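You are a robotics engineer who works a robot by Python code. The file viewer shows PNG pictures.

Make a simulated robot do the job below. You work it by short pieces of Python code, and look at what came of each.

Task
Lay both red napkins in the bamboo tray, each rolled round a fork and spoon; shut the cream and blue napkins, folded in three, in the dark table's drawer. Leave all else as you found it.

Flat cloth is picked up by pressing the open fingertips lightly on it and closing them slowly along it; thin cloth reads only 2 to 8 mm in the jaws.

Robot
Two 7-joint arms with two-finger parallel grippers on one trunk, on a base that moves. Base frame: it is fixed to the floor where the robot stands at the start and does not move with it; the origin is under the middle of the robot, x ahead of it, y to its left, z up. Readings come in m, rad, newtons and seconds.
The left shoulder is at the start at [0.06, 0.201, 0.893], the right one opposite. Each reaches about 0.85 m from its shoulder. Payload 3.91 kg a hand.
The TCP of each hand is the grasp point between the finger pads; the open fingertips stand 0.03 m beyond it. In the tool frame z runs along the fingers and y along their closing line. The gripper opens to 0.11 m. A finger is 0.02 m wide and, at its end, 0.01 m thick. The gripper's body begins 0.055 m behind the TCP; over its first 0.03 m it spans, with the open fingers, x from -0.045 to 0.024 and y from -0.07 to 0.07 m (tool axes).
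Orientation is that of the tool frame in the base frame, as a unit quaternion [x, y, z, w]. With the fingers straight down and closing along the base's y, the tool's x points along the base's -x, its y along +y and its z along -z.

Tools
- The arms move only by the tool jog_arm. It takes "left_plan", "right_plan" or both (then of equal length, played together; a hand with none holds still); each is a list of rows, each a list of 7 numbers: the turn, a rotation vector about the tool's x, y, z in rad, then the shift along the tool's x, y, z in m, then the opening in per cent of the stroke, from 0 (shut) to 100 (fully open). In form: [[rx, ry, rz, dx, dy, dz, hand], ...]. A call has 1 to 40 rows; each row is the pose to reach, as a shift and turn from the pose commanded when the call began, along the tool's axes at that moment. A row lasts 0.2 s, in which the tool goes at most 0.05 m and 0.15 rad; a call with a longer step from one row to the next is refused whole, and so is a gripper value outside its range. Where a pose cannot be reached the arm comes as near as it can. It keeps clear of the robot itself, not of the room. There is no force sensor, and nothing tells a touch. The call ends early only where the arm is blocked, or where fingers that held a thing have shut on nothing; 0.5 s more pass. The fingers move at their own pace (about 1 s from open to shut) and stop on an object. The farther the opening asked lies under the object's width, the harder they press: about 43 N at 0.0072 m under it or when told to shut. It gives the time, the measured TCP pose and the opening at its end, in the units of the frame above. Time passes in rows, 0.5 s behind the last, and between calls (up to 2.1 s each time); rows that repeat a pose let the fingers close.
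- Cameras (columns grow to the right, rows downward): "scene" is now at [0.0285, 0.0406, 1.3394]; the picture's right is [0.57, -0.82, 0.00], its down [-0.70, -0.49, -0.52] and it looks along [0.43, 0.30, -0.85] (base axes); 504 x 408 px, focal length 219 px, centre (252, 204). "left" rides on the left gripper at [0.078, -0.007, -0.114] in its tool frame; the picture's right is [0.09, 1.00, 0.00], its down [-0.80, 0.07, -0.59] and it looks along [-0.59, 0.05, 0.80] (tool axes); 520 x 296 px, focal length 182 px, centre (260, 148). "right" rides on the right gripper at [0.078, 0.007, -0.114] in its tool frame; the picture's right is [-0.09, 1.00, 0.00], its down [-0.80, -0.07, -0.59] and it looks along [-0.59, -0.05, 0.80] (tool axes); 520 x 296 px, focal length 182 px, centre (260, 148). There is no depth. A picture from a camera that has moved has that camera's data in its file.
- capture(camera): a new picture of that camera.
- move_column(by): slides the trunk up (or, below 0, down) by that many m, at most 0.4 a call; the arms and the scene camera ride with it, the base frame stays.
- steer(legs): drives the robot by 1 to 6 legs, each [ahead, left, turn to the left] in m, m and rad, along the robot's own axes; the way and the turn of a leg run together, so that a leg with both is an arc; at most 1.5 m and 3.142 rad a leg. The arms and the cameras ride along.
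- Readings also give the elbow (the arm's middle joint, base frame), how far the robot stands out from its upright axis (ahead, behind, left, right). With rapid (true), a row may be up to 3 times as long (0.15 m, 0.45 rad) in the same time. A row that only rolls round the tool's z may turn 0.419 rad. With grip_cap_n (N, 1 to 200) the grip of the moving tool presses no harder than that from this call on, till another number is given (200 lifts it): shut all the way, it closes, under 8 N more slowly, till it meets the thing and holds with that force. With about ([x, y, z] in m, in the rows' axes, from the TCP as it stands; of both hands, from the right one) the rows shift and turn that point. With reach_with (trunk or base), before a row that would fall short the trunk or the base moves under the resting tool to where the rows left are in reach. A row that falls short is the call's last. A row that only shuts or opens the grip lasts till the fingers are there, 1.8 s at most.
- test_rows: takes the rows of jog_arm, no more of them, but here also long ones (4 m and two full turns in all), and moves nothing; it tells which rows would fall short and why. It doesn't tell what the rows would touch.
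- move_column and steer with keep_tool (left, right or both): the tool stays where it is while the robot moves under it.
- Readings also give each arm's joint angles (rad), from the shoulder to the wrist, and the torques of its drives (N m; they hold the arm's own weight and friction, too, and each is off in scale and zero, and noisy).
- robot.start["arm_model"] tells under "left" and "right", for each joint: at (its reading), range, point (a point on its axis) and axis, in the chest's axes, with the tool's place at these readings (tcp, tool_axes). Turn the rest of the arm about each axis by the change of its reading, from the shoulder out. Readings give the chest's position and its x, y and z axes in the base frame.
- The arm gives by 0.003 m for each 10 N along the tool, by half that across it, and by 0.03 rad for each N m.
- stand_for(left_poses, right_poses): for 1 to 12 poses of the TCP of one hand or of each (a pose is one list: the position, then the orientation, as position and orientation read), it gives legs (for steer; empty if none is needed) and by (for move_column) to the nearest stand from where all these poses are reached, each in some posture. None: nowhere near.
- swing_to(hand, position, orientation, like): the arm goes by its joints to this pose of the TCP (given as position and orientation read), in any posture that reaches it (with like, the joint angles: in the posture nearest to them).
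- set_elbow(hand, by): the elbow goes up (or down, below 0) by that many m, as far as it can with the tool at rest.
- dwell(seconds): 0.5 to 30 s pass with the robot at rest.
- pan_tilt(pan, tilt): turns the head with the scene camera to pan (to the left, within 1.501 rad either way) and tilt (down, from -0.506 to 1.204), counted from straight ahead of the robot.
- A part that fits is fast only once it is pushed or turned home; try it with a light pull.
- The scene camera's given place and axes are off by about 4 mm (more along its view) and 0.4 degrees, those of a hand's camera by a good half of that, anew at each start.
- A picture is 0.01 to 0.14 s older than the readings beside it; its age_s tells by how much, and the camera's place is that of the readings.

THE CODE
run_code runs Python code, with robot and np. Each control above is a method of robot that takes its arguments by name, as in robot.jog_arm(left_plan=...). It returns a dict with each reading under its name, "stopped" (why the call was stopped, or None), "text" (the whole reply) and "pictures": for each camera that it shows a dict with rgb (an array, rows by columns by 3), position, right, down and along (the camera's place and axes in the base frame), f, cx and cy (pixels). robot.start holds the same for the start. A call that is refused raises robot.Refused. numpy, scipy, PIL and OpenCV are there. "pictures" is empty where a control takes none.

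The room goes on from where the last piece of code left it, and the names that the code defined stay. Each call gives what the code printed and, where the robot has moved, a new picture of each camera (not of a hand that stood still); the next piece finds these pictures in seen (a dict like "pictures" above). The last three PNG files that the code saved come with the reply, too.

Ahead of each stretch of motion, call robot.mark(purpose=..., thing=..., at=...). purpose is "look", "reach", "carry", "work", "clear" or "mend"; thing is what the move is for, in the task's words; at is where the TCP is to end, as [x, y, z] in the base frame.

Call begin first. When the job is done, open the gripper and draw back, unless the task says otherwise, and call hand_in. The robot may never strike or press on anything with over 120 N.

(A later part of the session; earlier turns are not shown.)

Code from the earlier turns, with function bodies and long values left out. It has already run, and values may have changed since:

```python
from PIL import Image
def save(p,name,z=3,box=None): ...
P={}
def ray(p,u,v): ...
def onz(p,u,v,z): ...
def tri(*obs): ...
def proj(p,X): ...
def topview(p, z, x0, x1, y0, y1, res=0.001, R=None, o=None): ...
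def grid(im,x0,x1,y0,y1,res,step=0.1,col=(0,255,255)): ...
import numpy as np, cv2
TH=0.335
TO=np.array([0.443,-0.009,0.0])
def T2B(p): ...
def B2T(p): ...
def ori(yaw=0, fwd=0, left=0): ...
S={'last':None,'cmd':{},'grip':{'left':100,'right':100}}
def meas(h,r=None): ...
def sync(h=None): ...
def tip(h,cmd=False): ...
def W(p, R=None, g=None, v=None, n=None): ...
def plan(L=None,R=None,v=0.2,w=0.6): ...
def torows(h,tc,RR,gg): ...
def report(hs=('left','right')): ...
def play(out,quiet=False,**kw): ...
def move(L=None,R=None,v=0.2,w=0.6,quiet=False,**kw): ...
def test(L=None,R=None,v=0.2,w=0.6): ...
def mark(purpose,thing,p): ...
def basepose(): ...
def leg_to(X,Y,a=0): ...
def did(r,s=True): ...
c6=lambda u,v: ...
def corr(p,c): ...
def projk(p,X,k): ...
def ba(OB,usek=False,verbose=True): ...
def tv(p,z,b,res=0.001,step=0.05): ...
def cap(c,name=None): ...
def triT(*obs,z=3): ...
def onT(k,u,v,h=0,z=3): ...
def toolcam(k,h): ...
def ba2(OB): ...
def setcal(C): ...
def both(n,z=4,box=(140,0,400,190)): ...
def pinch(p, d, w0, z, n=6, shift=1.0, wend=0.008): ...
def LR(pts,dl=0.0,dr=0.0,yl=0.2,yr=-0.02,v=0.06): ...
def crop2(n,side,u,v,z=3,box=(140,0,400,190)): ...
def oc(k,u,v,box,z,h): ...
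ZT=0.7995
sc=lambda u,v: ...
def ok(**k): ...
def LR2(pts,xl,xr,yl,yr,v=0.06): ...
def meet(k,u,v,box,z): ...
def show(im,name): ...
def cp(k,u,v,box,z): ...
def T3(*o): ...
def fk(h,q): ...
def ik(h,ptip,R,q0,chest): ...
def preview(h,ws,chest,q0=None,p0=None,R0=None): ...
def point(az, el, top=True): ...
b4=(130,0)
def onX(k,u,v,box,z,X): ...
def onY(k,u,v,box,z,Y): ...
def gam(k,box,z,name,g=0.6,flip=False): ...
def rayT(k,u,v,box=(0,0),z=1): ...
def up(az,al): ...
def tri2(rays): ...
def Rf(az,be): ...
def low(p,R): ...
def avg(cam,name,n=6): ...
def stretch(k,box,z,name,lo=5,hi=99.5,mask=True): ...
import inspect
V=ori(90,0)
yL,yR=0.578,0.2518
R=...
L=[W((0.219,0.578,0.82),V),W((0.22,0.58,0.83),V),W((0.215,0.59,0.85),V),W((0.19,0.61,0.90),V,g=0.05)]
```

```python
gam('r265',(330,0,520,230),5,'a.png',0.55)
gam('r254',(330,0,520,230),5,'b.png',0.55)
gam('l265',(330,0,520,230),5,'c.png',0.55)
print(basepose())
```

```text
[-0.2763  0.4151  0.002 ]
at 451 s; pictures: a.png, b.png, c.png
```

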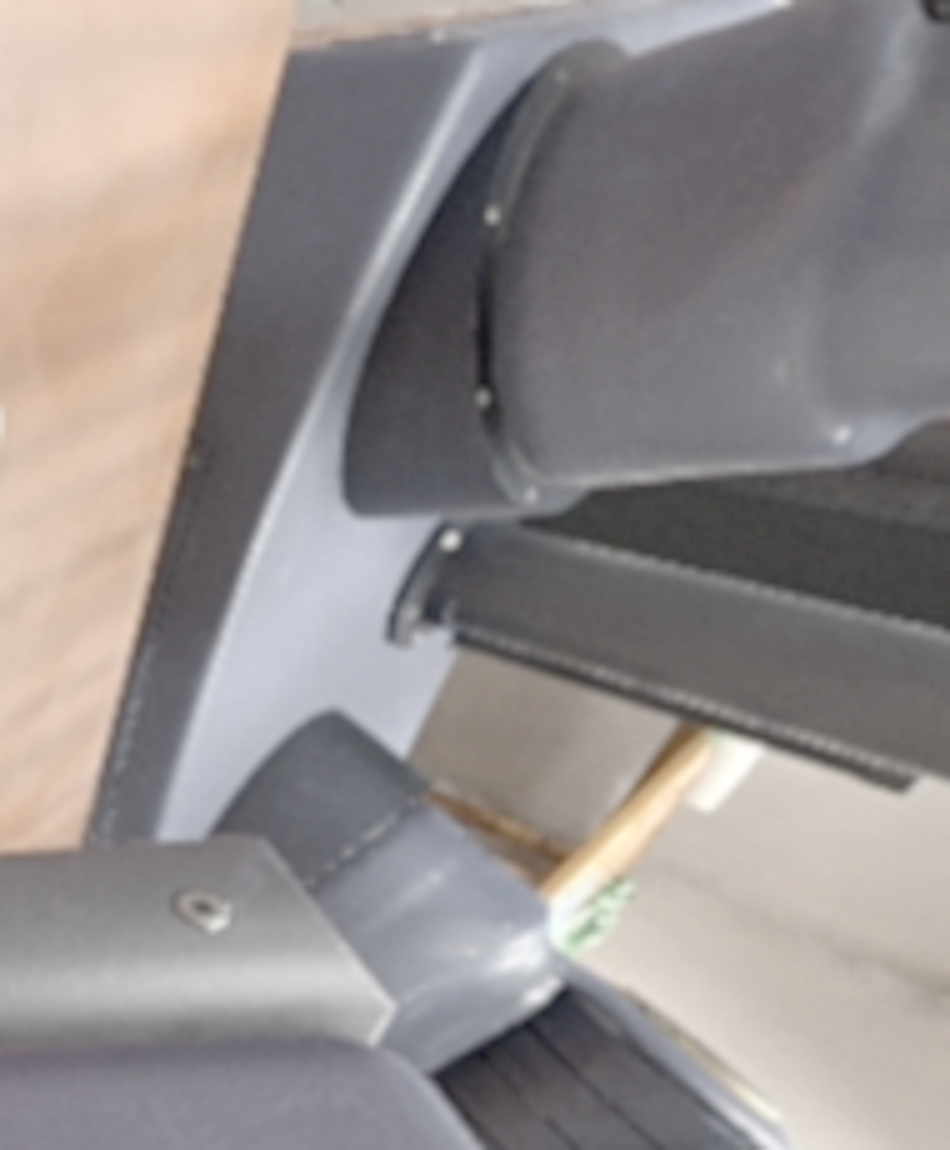

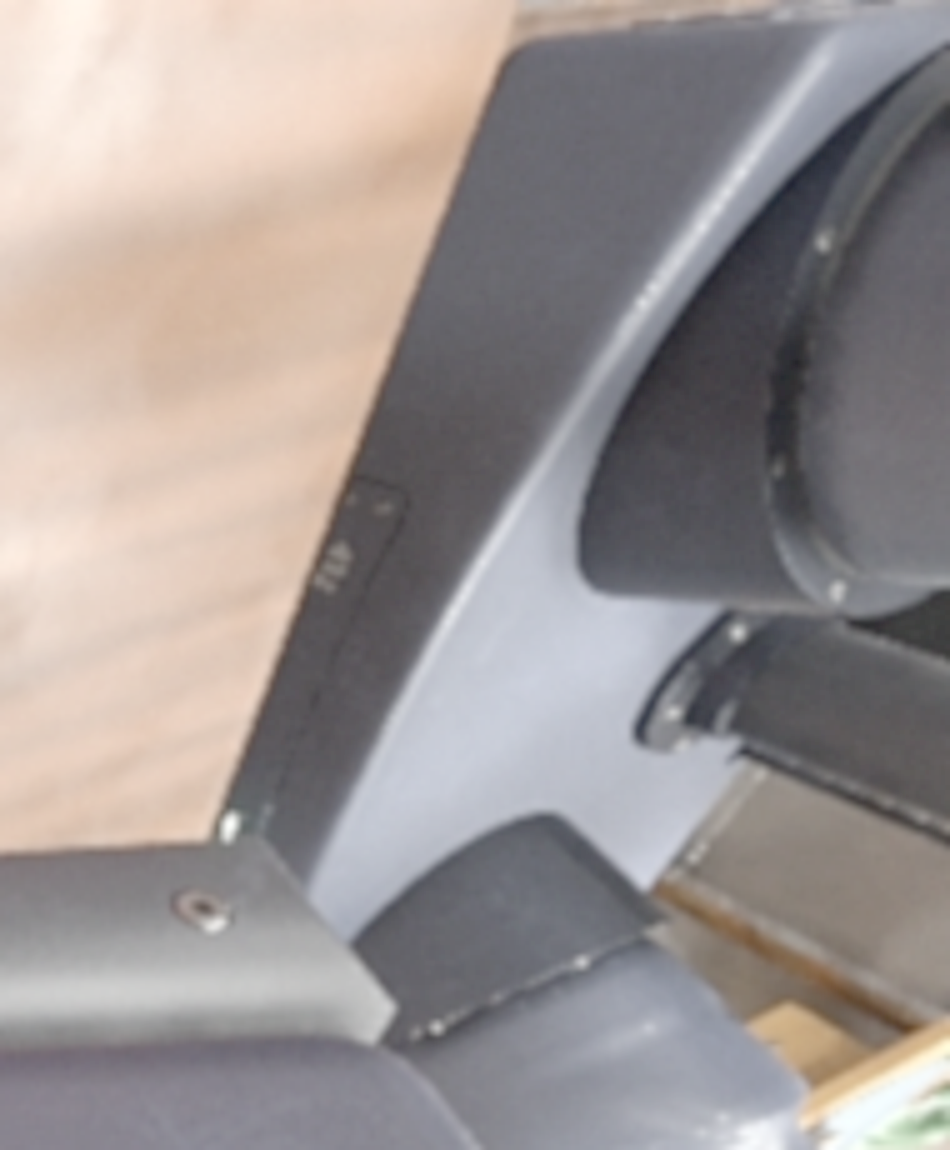

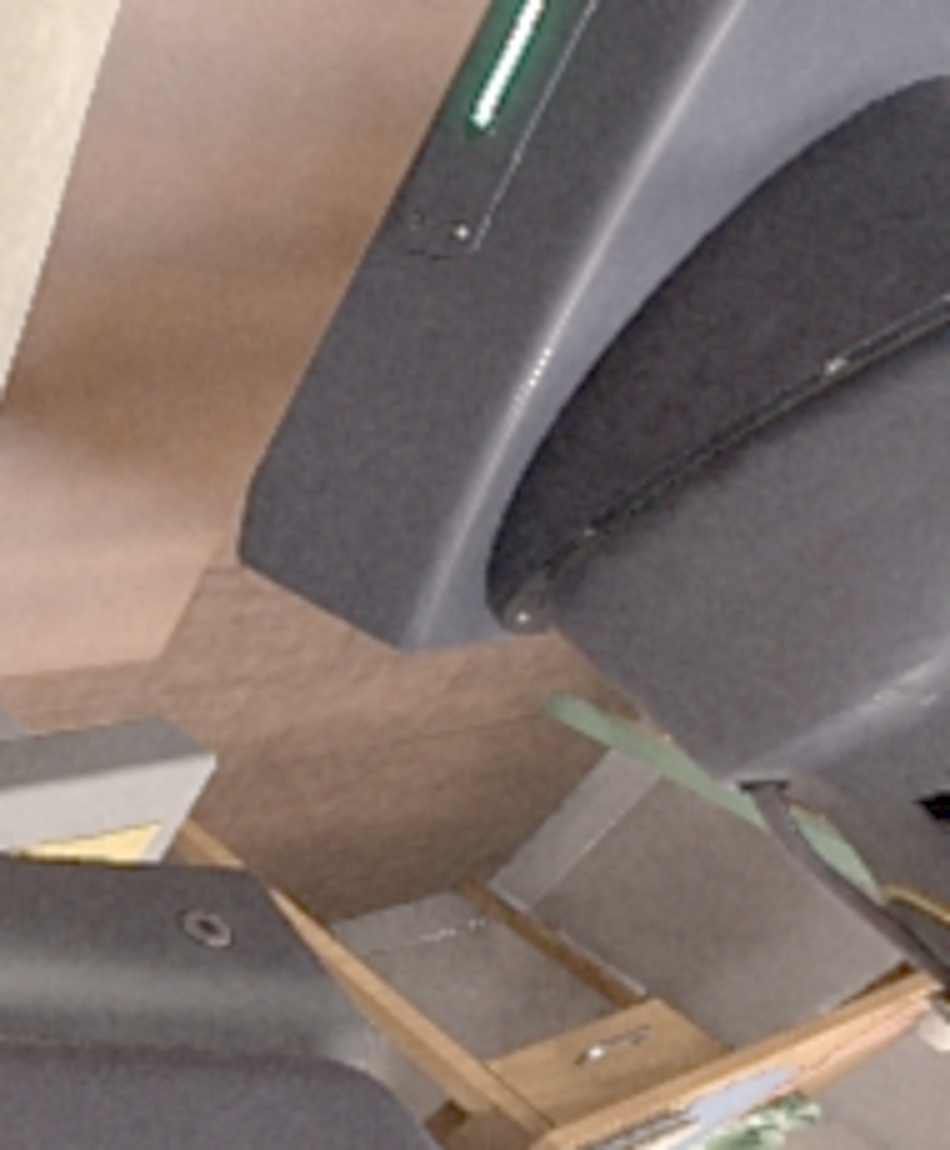

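```python
def T2Bp(p):
    p=np.array(p,float);c,s=np.cos(TH),np.sin(TH)
    return np.array([TO[0]+c*p[0]-s*p[1],TO[1]+s*p[0]+c*p[1],p[2]])
def proj(pic,pT):
    d=T2Bp(pT)-np.array(pic['position']);zz=d@np.array(pic['along'])
    if zz<0.05: return None
    return np.array([pic['cx']+pic['f']*(d@np.array(pic['right']))/zz,pic['cy']+pic['f']*(d@np.array(pic['down']))/zz])
pts=[(x,y,0) for x in (-0.7,-0.9,-1.1,-1.3) for y in (0.1,0.4,0.7)]
res=[]
for k,pic in P.items():
    H,Wd=pic['rgb'].shape[:2];n=0
    for q in pts:
        uv=proj(pic,q)
        if uv is not None and 0<uv[0]<Wd and 0<uv[1]<H and not (k[0] in 'lr' and 90<uv[0]<440 and uv[1]>170): n+=1
    res.append((n,k,B2T(np.array(pic['position'])).round(2)))
res.sort(key=lambda t:-t[0])
for r in res[:40]: print(r)
```

```text
(12, 'r13', array([ 0.18, -0.1 ,  0.93]))
(12, 'r14', array([ 0.22, -0.1 ,  0.92]))
(12, 'r15', array([ 0.21, -0.1 ,  0.98]))
(12, 'l41', array([0.3 , 0.14, 0.92]))
(12, 'r41', array([ 0.29, -0.12,  0.93]))
(12, 'l42', array([0.31, 0.14, 0.98]))
(12, 'r42', array([ 0.3 , -0.12,  0.99]))
(12, 'l214', array([0.29, 0.12, 0.93]))
(12, 'r214', array([ 0.25, -0.19,  0.93]))
(11, 'r7', array([ 0.03, -0.11,  1.01]))
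(11, 'r10', array([ 0.03, -0.11,  1.01]))
(11, 'r11', array([ 0.02, -0.1 ,  0.94]))
(11, 'r12', array([ 0.03, -0.1 ,  0.94]))
(11, 'r16', array([ 0.2 , -0.12,  0.95]))
(11, 'r20', array([ 0.07, -0.1 ,  1.02]))
(11, 'r23', array([ 0.11, -0.1 ,  1.01]))
(11, 'r26', array([ 0.1 , -0.11,  1.01]))
(11, 'l43', array([0.19, 0.02, 0.95]))
(11, 'l44', array([0.2 , 0.02, 0.95]))
(11, 'r221', array([ 0.1 , -0.19,  1.04]))
(11, 'r223', array([0.16, 0.12, 1.04]))
(10, 'l40', array([0.13, 0.14, 0.95]))
(10, 'l48', array([0.18, 0.14, 1.01]))
(10, 'l50', array([0.21, 0.14, 1.02]))
(10, 'l52', array([ 0.15, -0.16,  1.03]))
(10, 'l221', array([0.13, 0.13, 1.05]))
(9, 'r6', array([ 0.08, -0.04,  0.95]))
(9, 'r17', array([ 0.19, -0.12,  0.94]))
(9, 'r21', array([ 0.09, -0.1 ,  0.95]))
(9, 'r22', array([ 0.09, -0.1 ,  0.95]))
(9, 'r24', array([ 0.09, -0.11,  0.95]))
(9, 'r25', array([ 0.09, -0.11,  0.95]))
(9, 'l38', array([0.27, 0.14, 0.98]))
(9, 'r38', array([ 0.26, -0.12,  0.98]))
(9, 'r40', array([ 0.12, -0.12,  0.95]))
(9, 'l45', array([0.3 , 0.13, 0.98]))
(9, 'r45', array([ 0.29, -0.11,  0.98]))
(9, 'l46', array([0.29, 0.13, 0.95]))
(9, 'r46', array([ 0.28, -0.11,  0.95]))
(9, 'r48', array([ 0.17, -0.11,  1.01]))
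at 451 s; pictures: none, as the robot has not moved
```

```python
from PIL import ImageDraw
def overlay(k,z=2.5):
    pic=P[k];a=(255*(pic['rgb']/255.)**0.65).astype(np.uint8)
    im=Image.fromarray(a).resize((int(a.shape[1]*z),int(a.shape[0]*z)),Image.LANCZOS);dr=ImageDraw.Draw(im)
    for x in (-0.6,-0.8,-1.0,-1.2,-1.4):
        for y in (0.0,0.2,0.4,0.6,0.8):
            uv=proj(pic,(x,y,0))
            if uv is not None:
                u,v=uv*z;dr.ellipse((u-2,v-2,u+2,v+2),fill=(0,255,0))
                if y in(0.0,0.8) and x in(-0.6,-1.4): dr.text((u+3,v),f'{x},{y}',fill=(255,255,0))
    return im
overlay('r214').save('a.png');overlay('l42').save('b.png');overlay('l214').save('c.png')
```

```text
at 451 s; pictures: a.png, b.png, c.png
```

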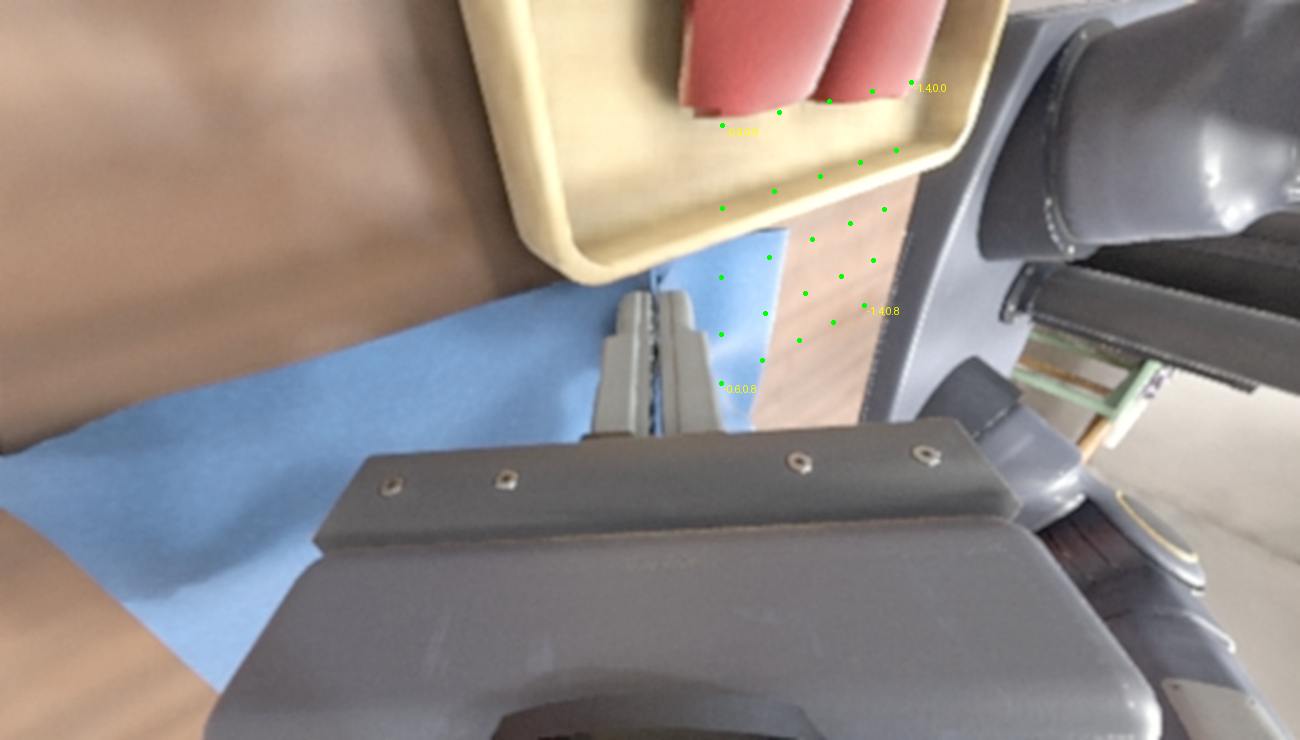

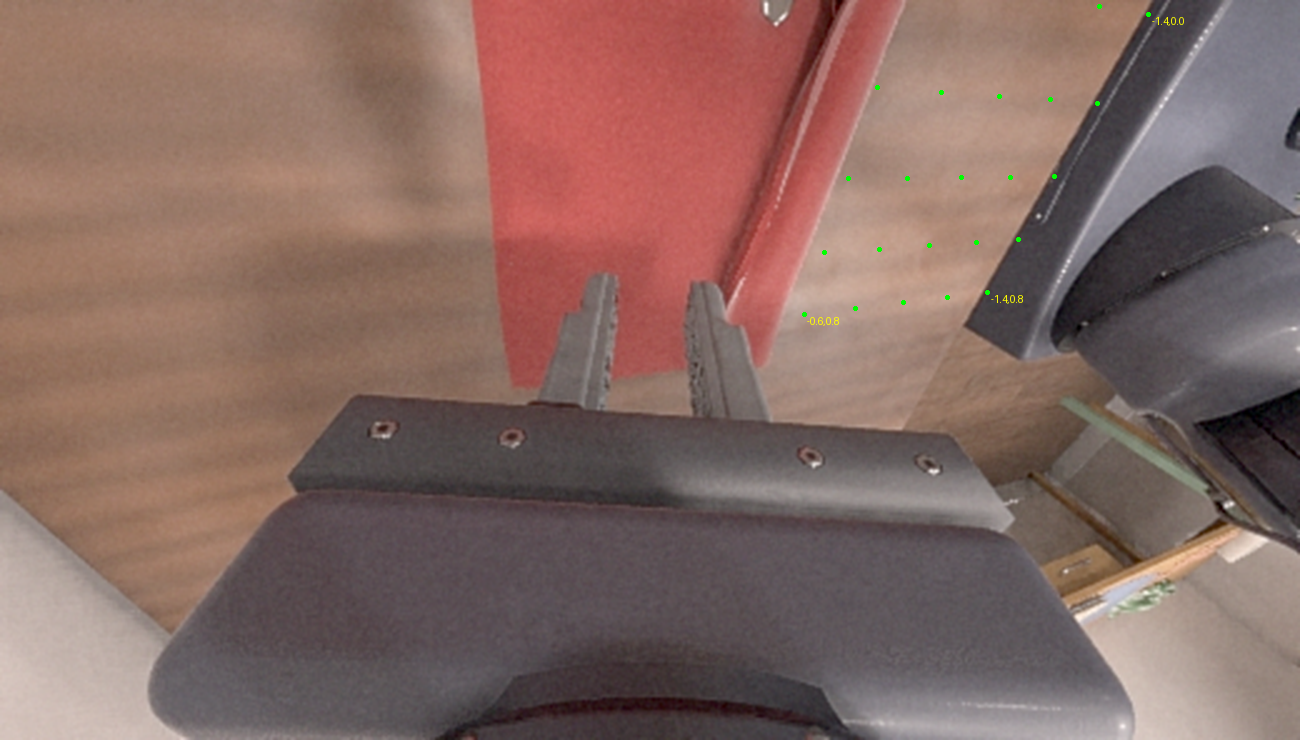

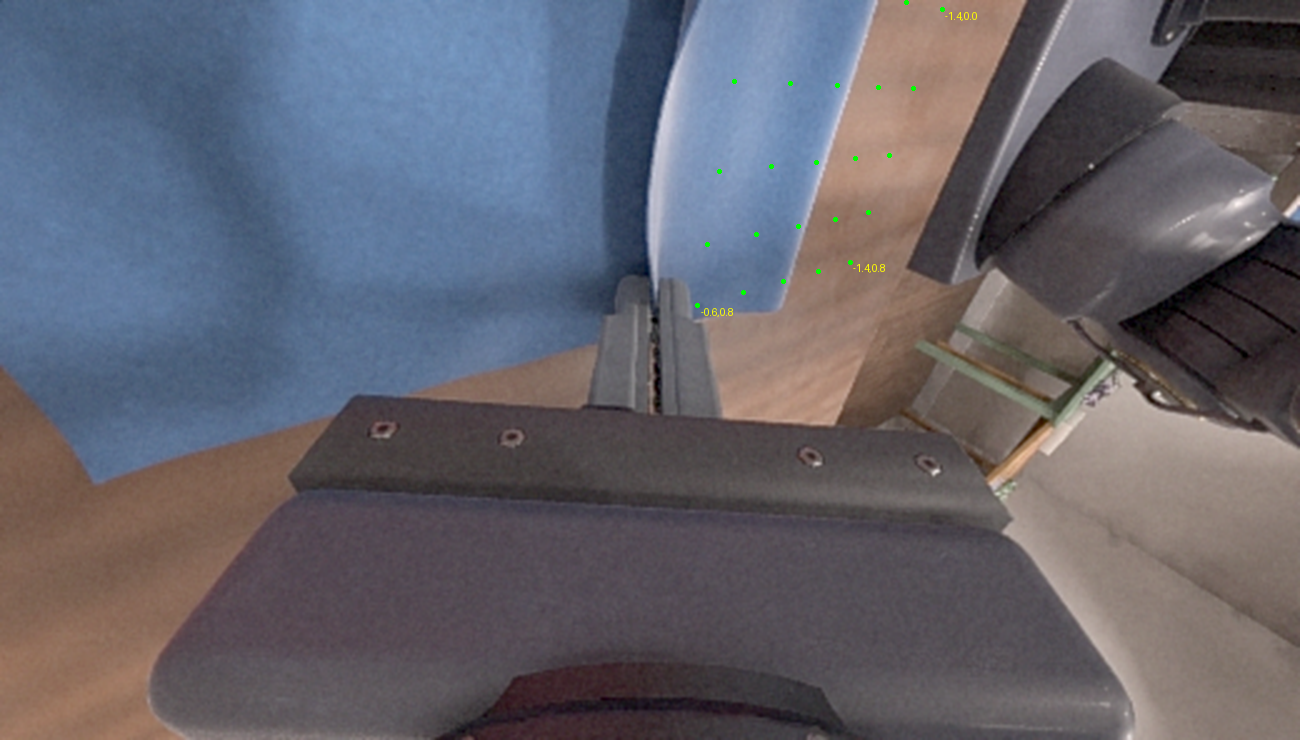

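```python
overlay('r7').save('a.png');overlay('r264').save('b.png');overlay('l221').save('c.png')
print('green leg',B2T(onz(P['l214'],918/2.5,345/2.5,0)),B2T(onz(P['l42'],1065/2.5,400/2.5,0)))
print('wall base',B2T(onz(P['l214'],985/2.5,280/2.5,0)),B2T(onz(P['l214'],915/2.5,410/2.5,0)))
```

```text
green leg [-2.5409  1.5569 -0.    ] [-2.5431  1.5525  0.    ]
wall base [-3.0878  1.2262  0.    ] [-3.1733  2.3831  0.    ]
at 451 s; pictures: a.png, b.png, c.png
```

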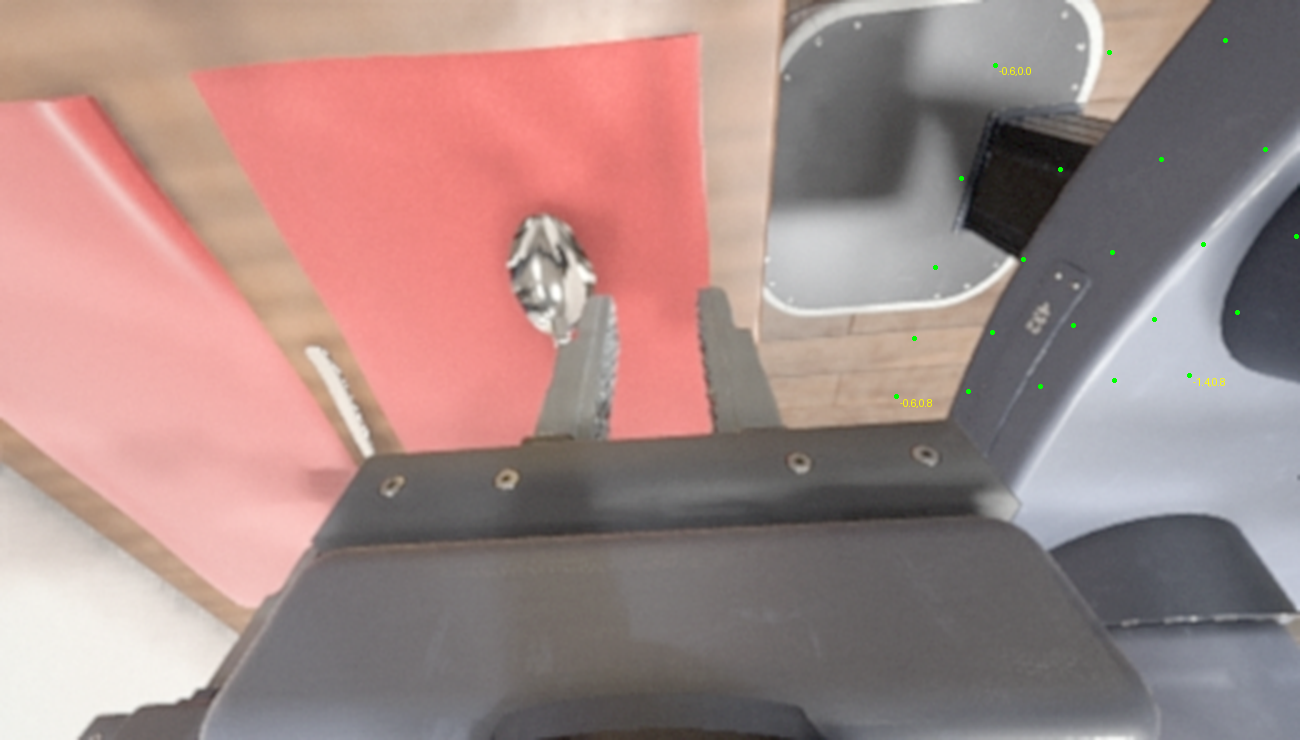

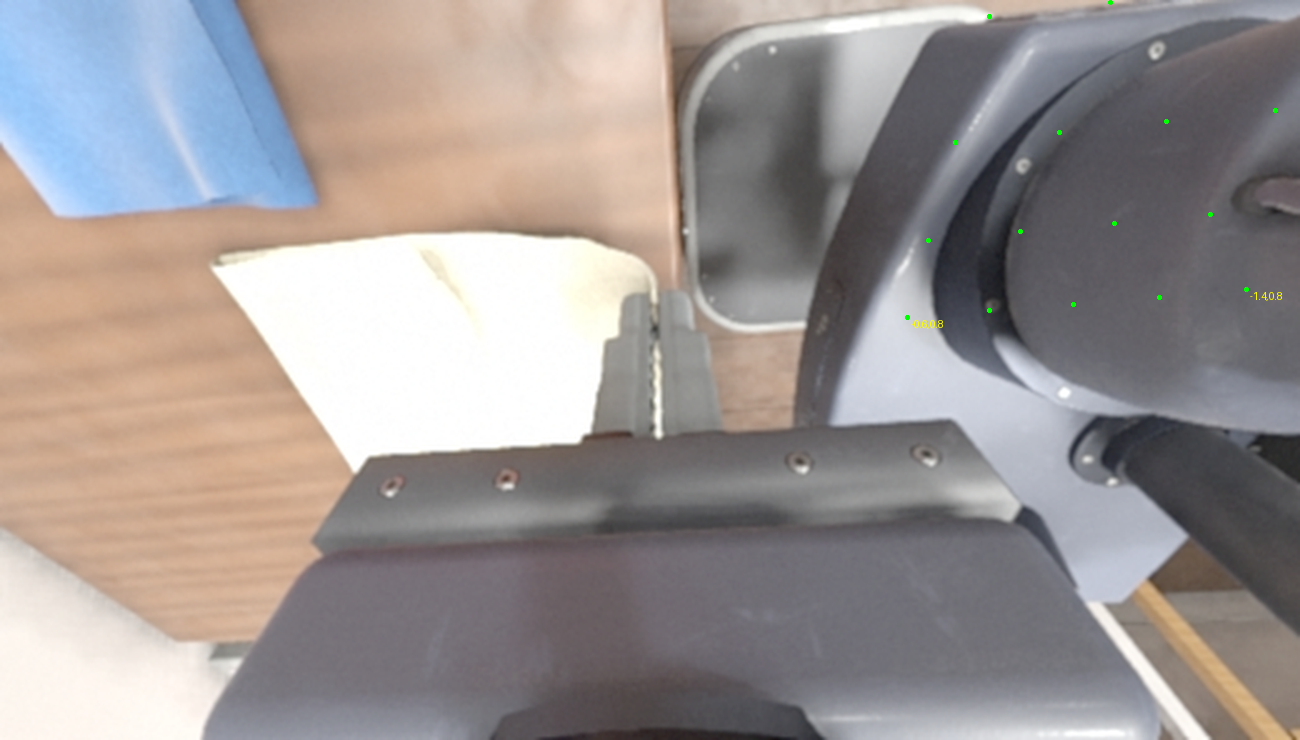

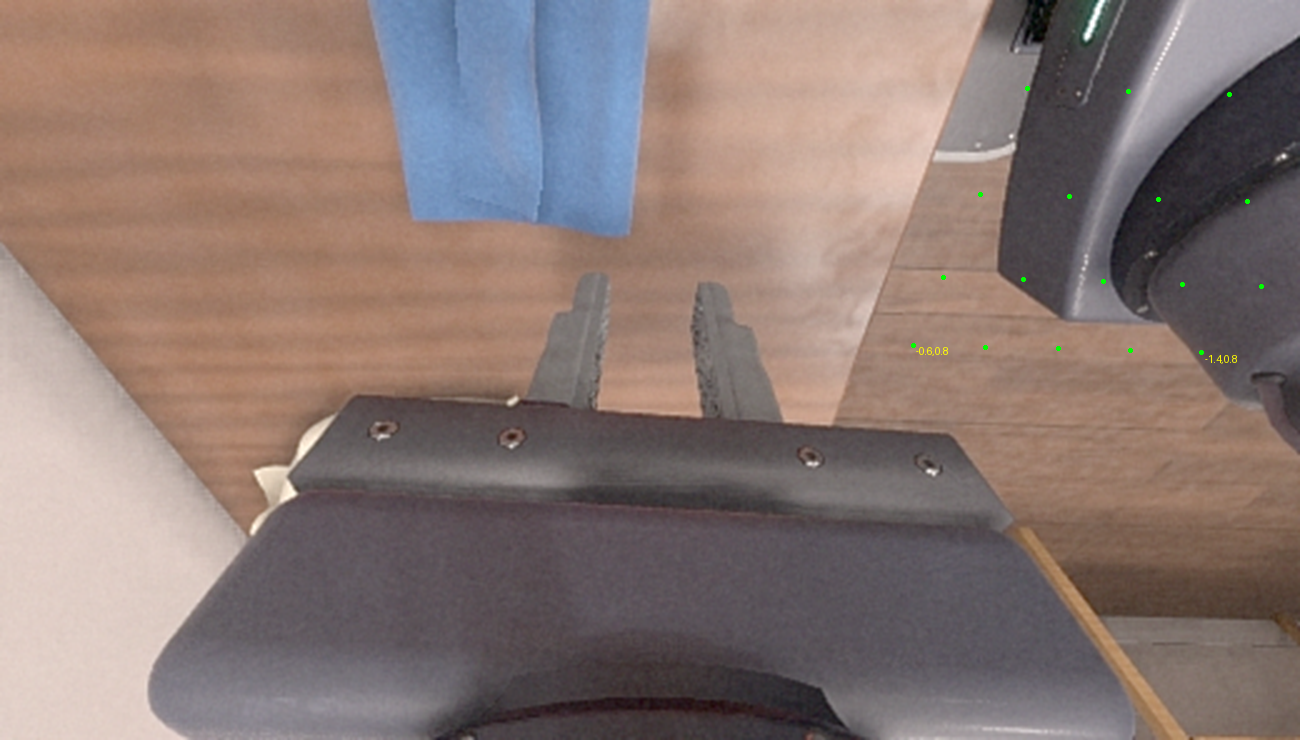

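```python
mark('reach',"dark table's drawer",(-0.32,0.25,0.90))
did(robot.steer(legs=[leg_to(-0.79,0.415,0)]))
report();print(basepose())
both('270')
gam('s270',(170,100,400,240),6,'s.png',0.7)
```

```text
left tip [-0.3101  0.6076  0.9002] err mm [0. 0. 0.] deg [0. 0. 0.] w 0.05 q [-0.719, 0.513, -0.768, 1.621, -0.005, 1.14, 1.592] tq [-4.63, -7.44, 0.06, -5.13, -0.03, -0.1, 0.06] elb [-0.6   0.62  1.27]
right tip [-0.3001  0.2474  0.9003] err mm [0. 0. 0.] deg [0. 0. 0.] w 0.0403 q [-0.768, 0.682, -0.876, 1.475, 0.164, 1.288, -1.613] tq [-4.6, -9.2, -0.59, -7.23, -0.15, 0.18, 0.19] elb [-0.57  0.26  1.25]
t 458.6 stopped stopped in leg 1: the robot was blocked (the scanner: something stands in the base's way); the commanded pose is now the measured one chest [-0.781  0.418  0.952]
[-0.7823  0.4205 -0.006 ]
at 459 s; pictures: scene, right, left, s.png
```

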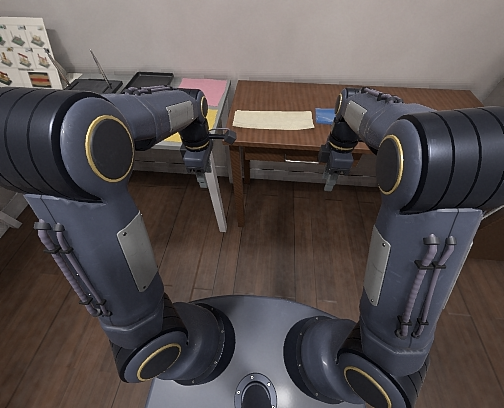

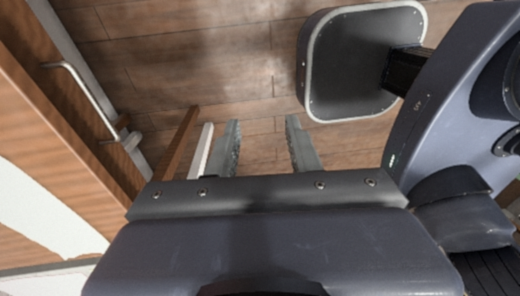

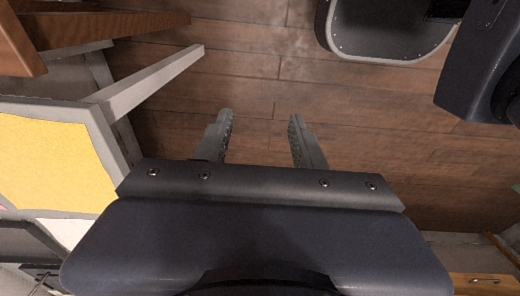

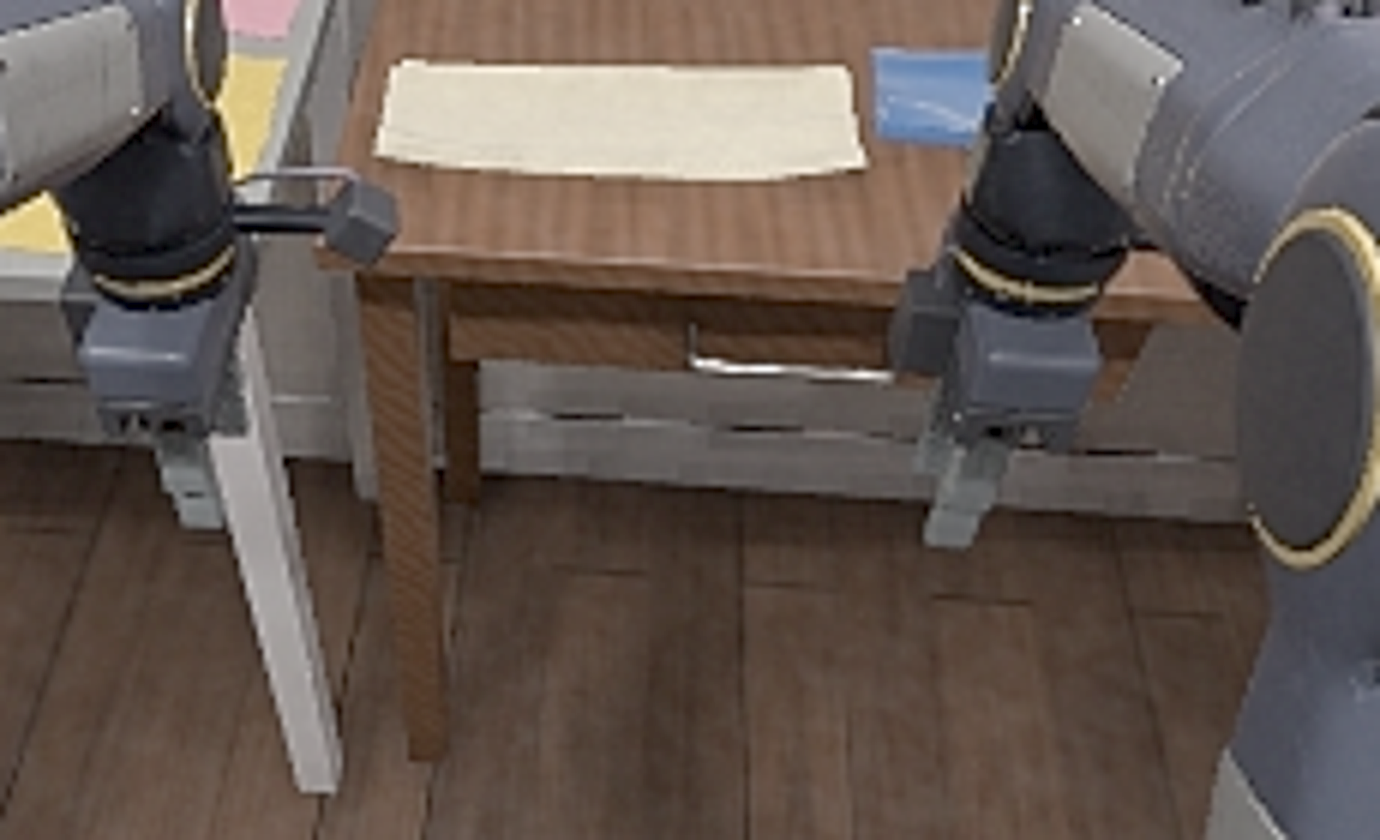

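```python
print(S['last']['text'])
gam('r270',(280,0,520,200),5,'a.png',0.55)
gam('l270',(280,0,520,200),5,'b.png',0.55)
gam('r270',(0,0,240,220),5,'c.png',0.6)
```

```text
time_s: 458.6
left_position: [-0.0496, 0.4628, 0.9302]
left_orientation: [0.812, -0.584, -0.001, -0.001]
left_grip_width: 0.05
left_joint angles: [-0.719, 0.513, -0.768, 1.621, -0.005, 1.14, 1.592]
left_joint torques: [-4.63, -7.44, 0.06, -5.13, -0.03, -0.1, 0.06]
left_elbow: [-0.322, 0.377, 1.266]
right_position: [0.0808, 0.1268, 0.9302]
right_orientation: [0.81, -0.584, -0.027, 0.036]
right_grip_width: 0.0403
right_joint angles: [-0.768, 0.682, -0.876, 1.475, 0.164, 1.288, -1.613]
right_joint torques: [-4.6, -9.2, -0.59, -7.23, -0.15, 0.18, 0.19]
right_elbow: [-0.183, 0.052, 1.249]
trunk travel left (down, up): [-0.396, 0.194]
robot x, y, heading: [-0.4341, 0.1309, 0.329]
stands out: [0.55, 0.29, 0.3, 0.3]
chest position: [-0.4318, 0.1291, 0.9517]
chest axes: [[0.948, 0.3184, -0.002], [-0.3184, 0.948, -0.0001], [0.0018, 0.0008, 1.0]]
head pan, tilt: [0.098, 0.951]
stopped in leg 1: the robot was blocked (the scanner: something stands in the base's way); the commanded pose is now the measured one
at 459 s; pictures: a.png, b.png, c.png
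```

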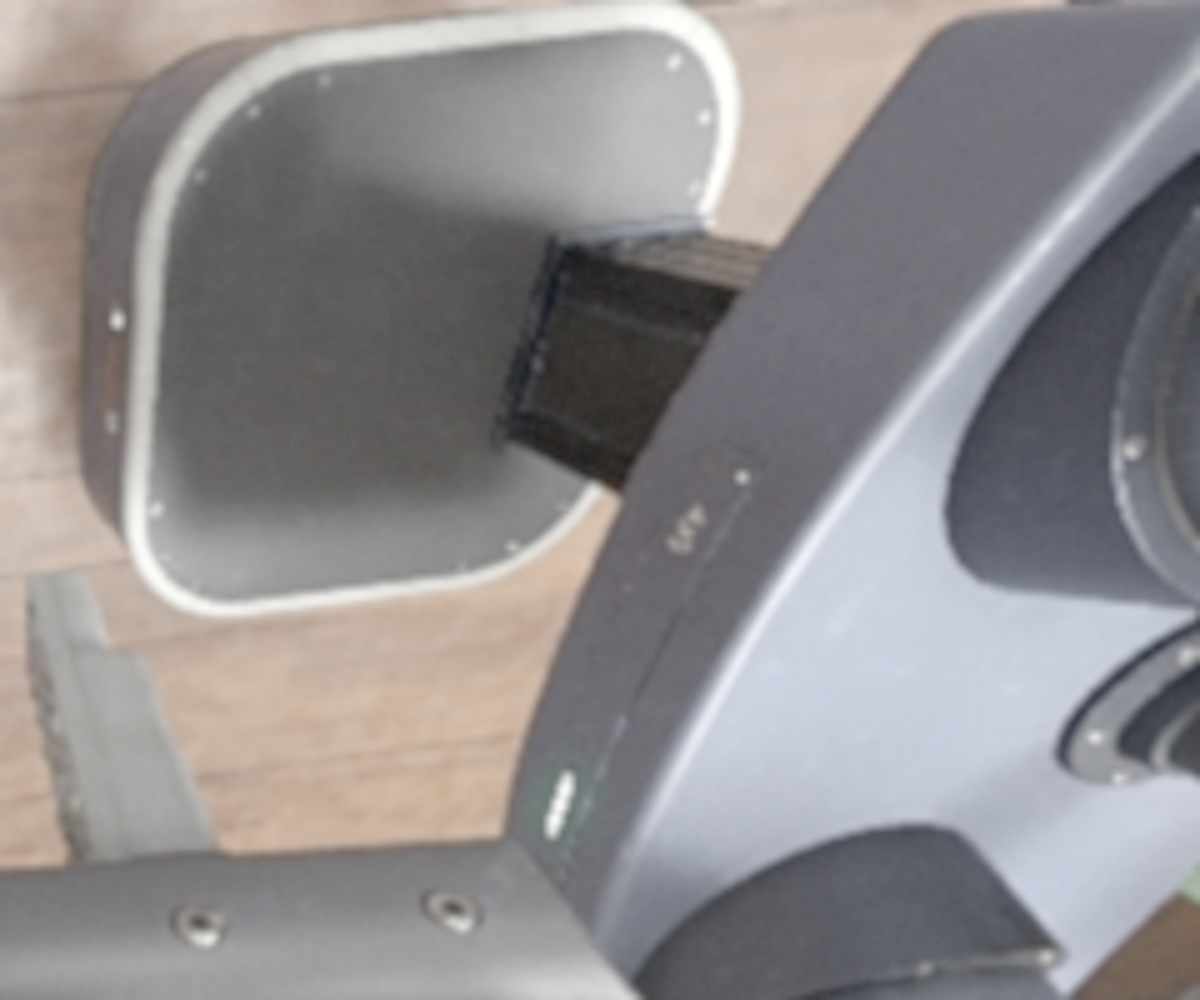

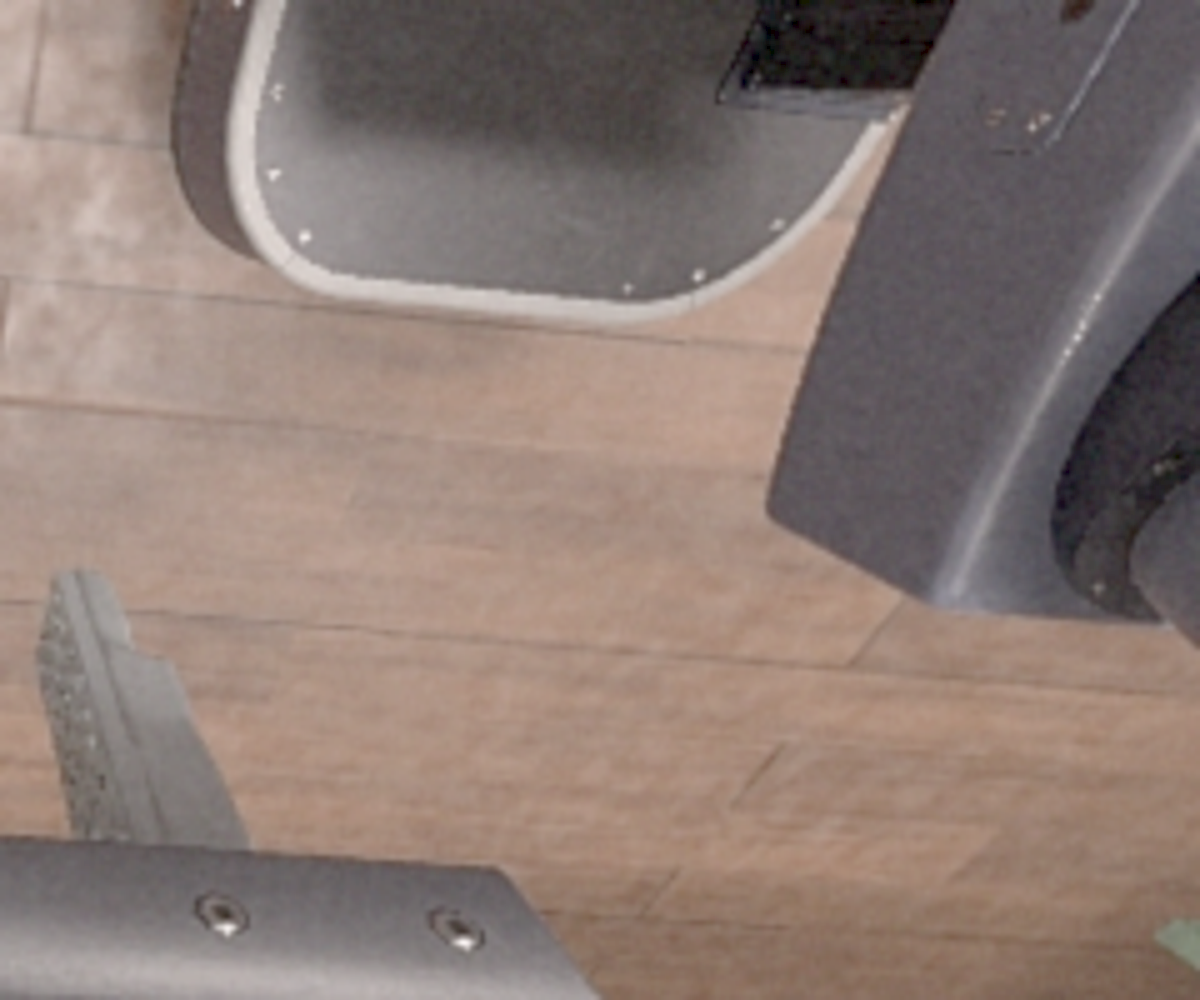

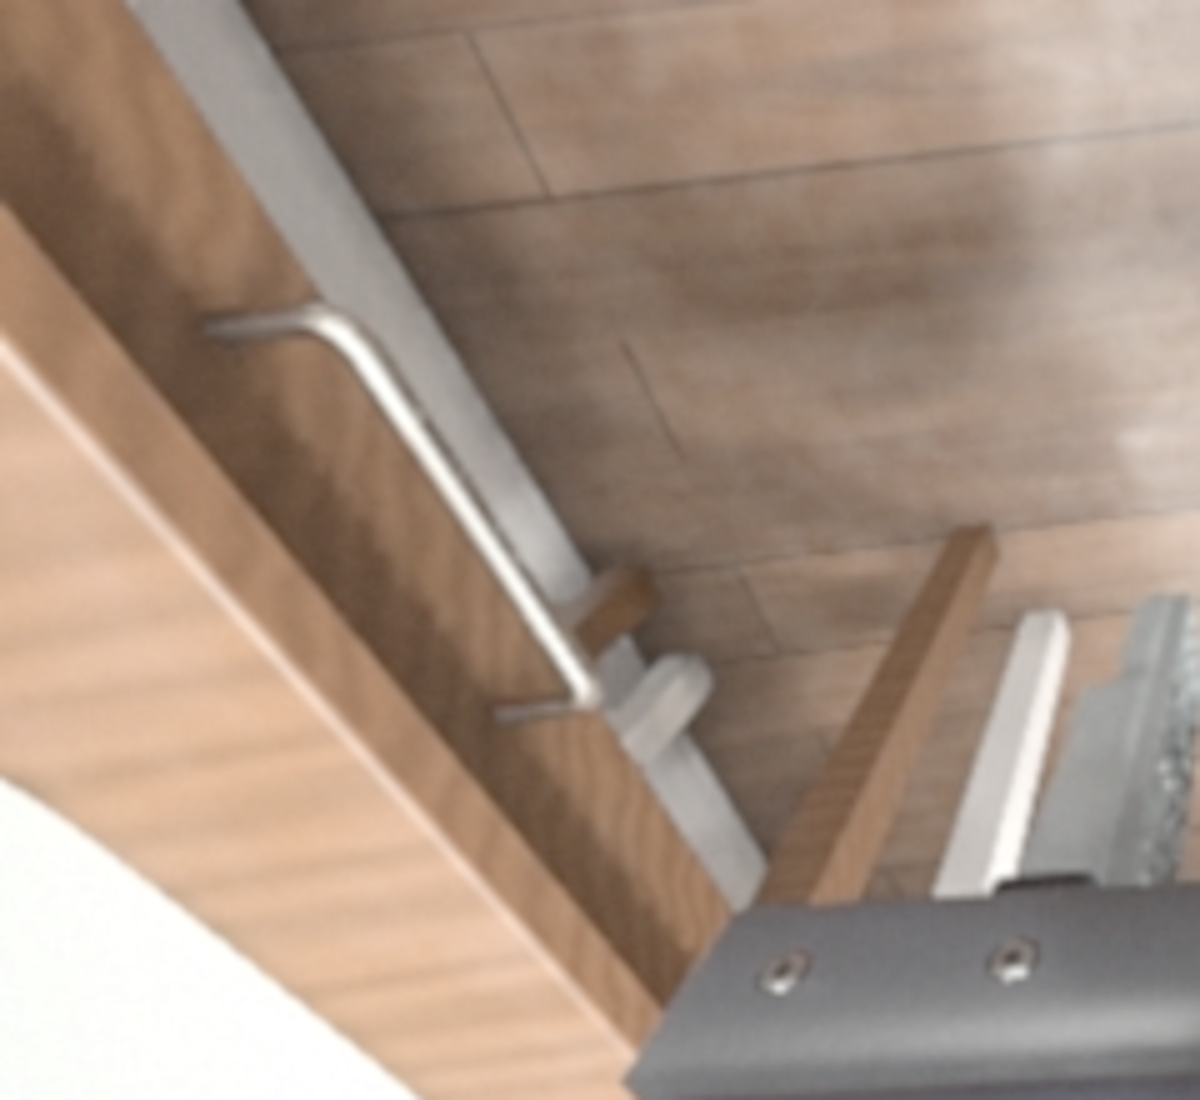

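```python
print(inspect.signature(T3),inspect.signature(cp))
print('corner +Y',T3(cp('r270',592,700,(0,0),5),cp('s270',698,365,(170,100),6)))
print('corner +Y',T3(cp('r270',592,700,(0,0),5),cp('s246',716,680,(0,0),2.5)))
print('corner -Y',T3(cp('r270',328,315,(0,0),5),cp('s246',831,692,(0,0),2.5)))
print('root +Y',T3(cp('r270',497,715,(0,0),5),cp('s270',693,325,(170,100),6)))
for nm,u,v in [('root1',205,328),('root2',497,715),('c1',328,315),('c2',592,700),('mid',470,520)]:
    print(nm,oc('r270',u,v,(0,0),5,0.704-ZT))
print('top edge',oc('r270',300,690,(0,0),5,0),'under edge',onX('r270',300,555,(0,0),5,-0.01),'drawer bottom',onX('r270',230,160,(0,0),5,0.03), onX('s270',560,365,(170,100),6,0.03))
```

```text
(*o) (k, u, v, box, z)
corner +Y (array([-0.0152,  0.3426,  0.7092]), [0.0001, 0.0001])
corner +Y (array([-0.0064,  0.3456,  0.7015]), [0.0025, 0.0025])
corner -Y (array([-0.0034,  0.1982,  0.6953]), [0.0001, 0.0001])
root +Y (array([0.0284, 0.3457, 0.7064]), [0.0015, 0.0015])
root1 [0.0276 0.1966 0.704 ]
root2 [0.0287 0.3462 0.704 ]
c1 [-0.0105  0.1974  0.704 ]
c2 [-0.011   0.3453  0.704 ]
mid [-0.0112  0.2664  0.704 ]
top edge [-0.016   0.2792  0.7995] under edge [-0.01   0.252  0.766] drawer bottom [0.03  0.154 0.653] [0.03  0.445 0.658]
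at 459 s; pictures: none, as the robot has not moved
```

```python
RH=ori(90,70)
ws=[W((-0.20,0.26,0.80),ori(90,35),g=0.05),W((-0.075,0.272,0.728),RH,g=0.05)]
full=ws+[W((0.010,0.272,0.697),RH),W((-0.1,0.272,0.697),RH),W((-0.2,0.272,0.697),RH),W((-0.30,0.272,0.697),RH)]
print(ok(R=full))
preview('right',[(w['p'],w['R']) for w in full],(-0.781,0.418,0.952))
```

```text
24 rows: every row is in reach
True
right [-0.2   0.26  0.8 ] q [-0.65  0.76 -0.68  1.85  0.27  0.09 -1.7 ] err 0.0 elb [-0.54  0.26  1.23] wrist [-0.33  0.26  0.99]
right [-0.075  0.272  0.728] q [-0.32  1.22 -0.43  1.6   0.17 -0.81 -1.58] err 0.0 elb [-0.42  0.27  1.09] wrist [-0.3   0.27  0.81]
right [0.01  0.272 0.697] q [-0.22  1.41 -0.43  1.16  0.18 -0.58 -1.6 ] err 0.0 elb [-0.4   0.27  1.03] wrist [-0.21  0.27  0.78]
right [-0.1    0.272  0.697] q [-0.3   1.28 -0.42  1.65  0.17 -0.92 -1.56] err 0.0 elb [-0.41  0.27  1.08] wrist [-0.32  0.27  0.78]
right [-0.2    0.272  0.697] q [-0.35  1.26 -0.4   2.    0.19 -1.22 -1.53] err 0.0 elb [-0.42  0.28  1.09] wrist [-0.42  0.27  0.78]
right [-0.3    0.272  0.697] q [-0.38  1.33 -0.35  2.28  0.26 -1.56 -1.48] err 0.0 elb [-0.42  0.3   1.07] wrist [-0.52  0.27  0.78]
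at 459 s; pictures: scene
```

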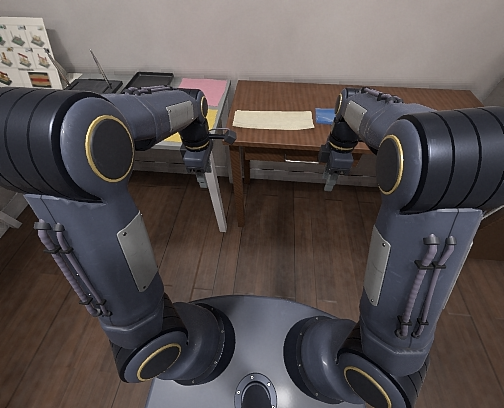

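```python
mark('reach',"dark table's drawer handle",(-0.075,0.272,0.728))
move(R=ws,v=0.2,quiet=True)
report(('right',))
both('271')
gam('r271',(130,0,390,200),5,'r.png',0.7)
gam('s271',(220,110,380,220),8,'s.png',0.7)
```

```text
right tip [-0.0751  0.2722  0.7282] err mm [-0.2  0.2  0.1] deg [ 0.2 -0.1  0. ] w 0.0482 q [-0.297, 1.21, -0.384, 1.599, 0.168, -0.817, -1.625] tq [-6.21, -15.35, 0.83, -4.51, -0.27, -1.24, 0.2] elb [-0.42  0.26  1.1 ]
t 461.4 stopped None chest [-0.78   0.418  0.952]
at 461 s; pictures: scene, right, r.png, s.png
```

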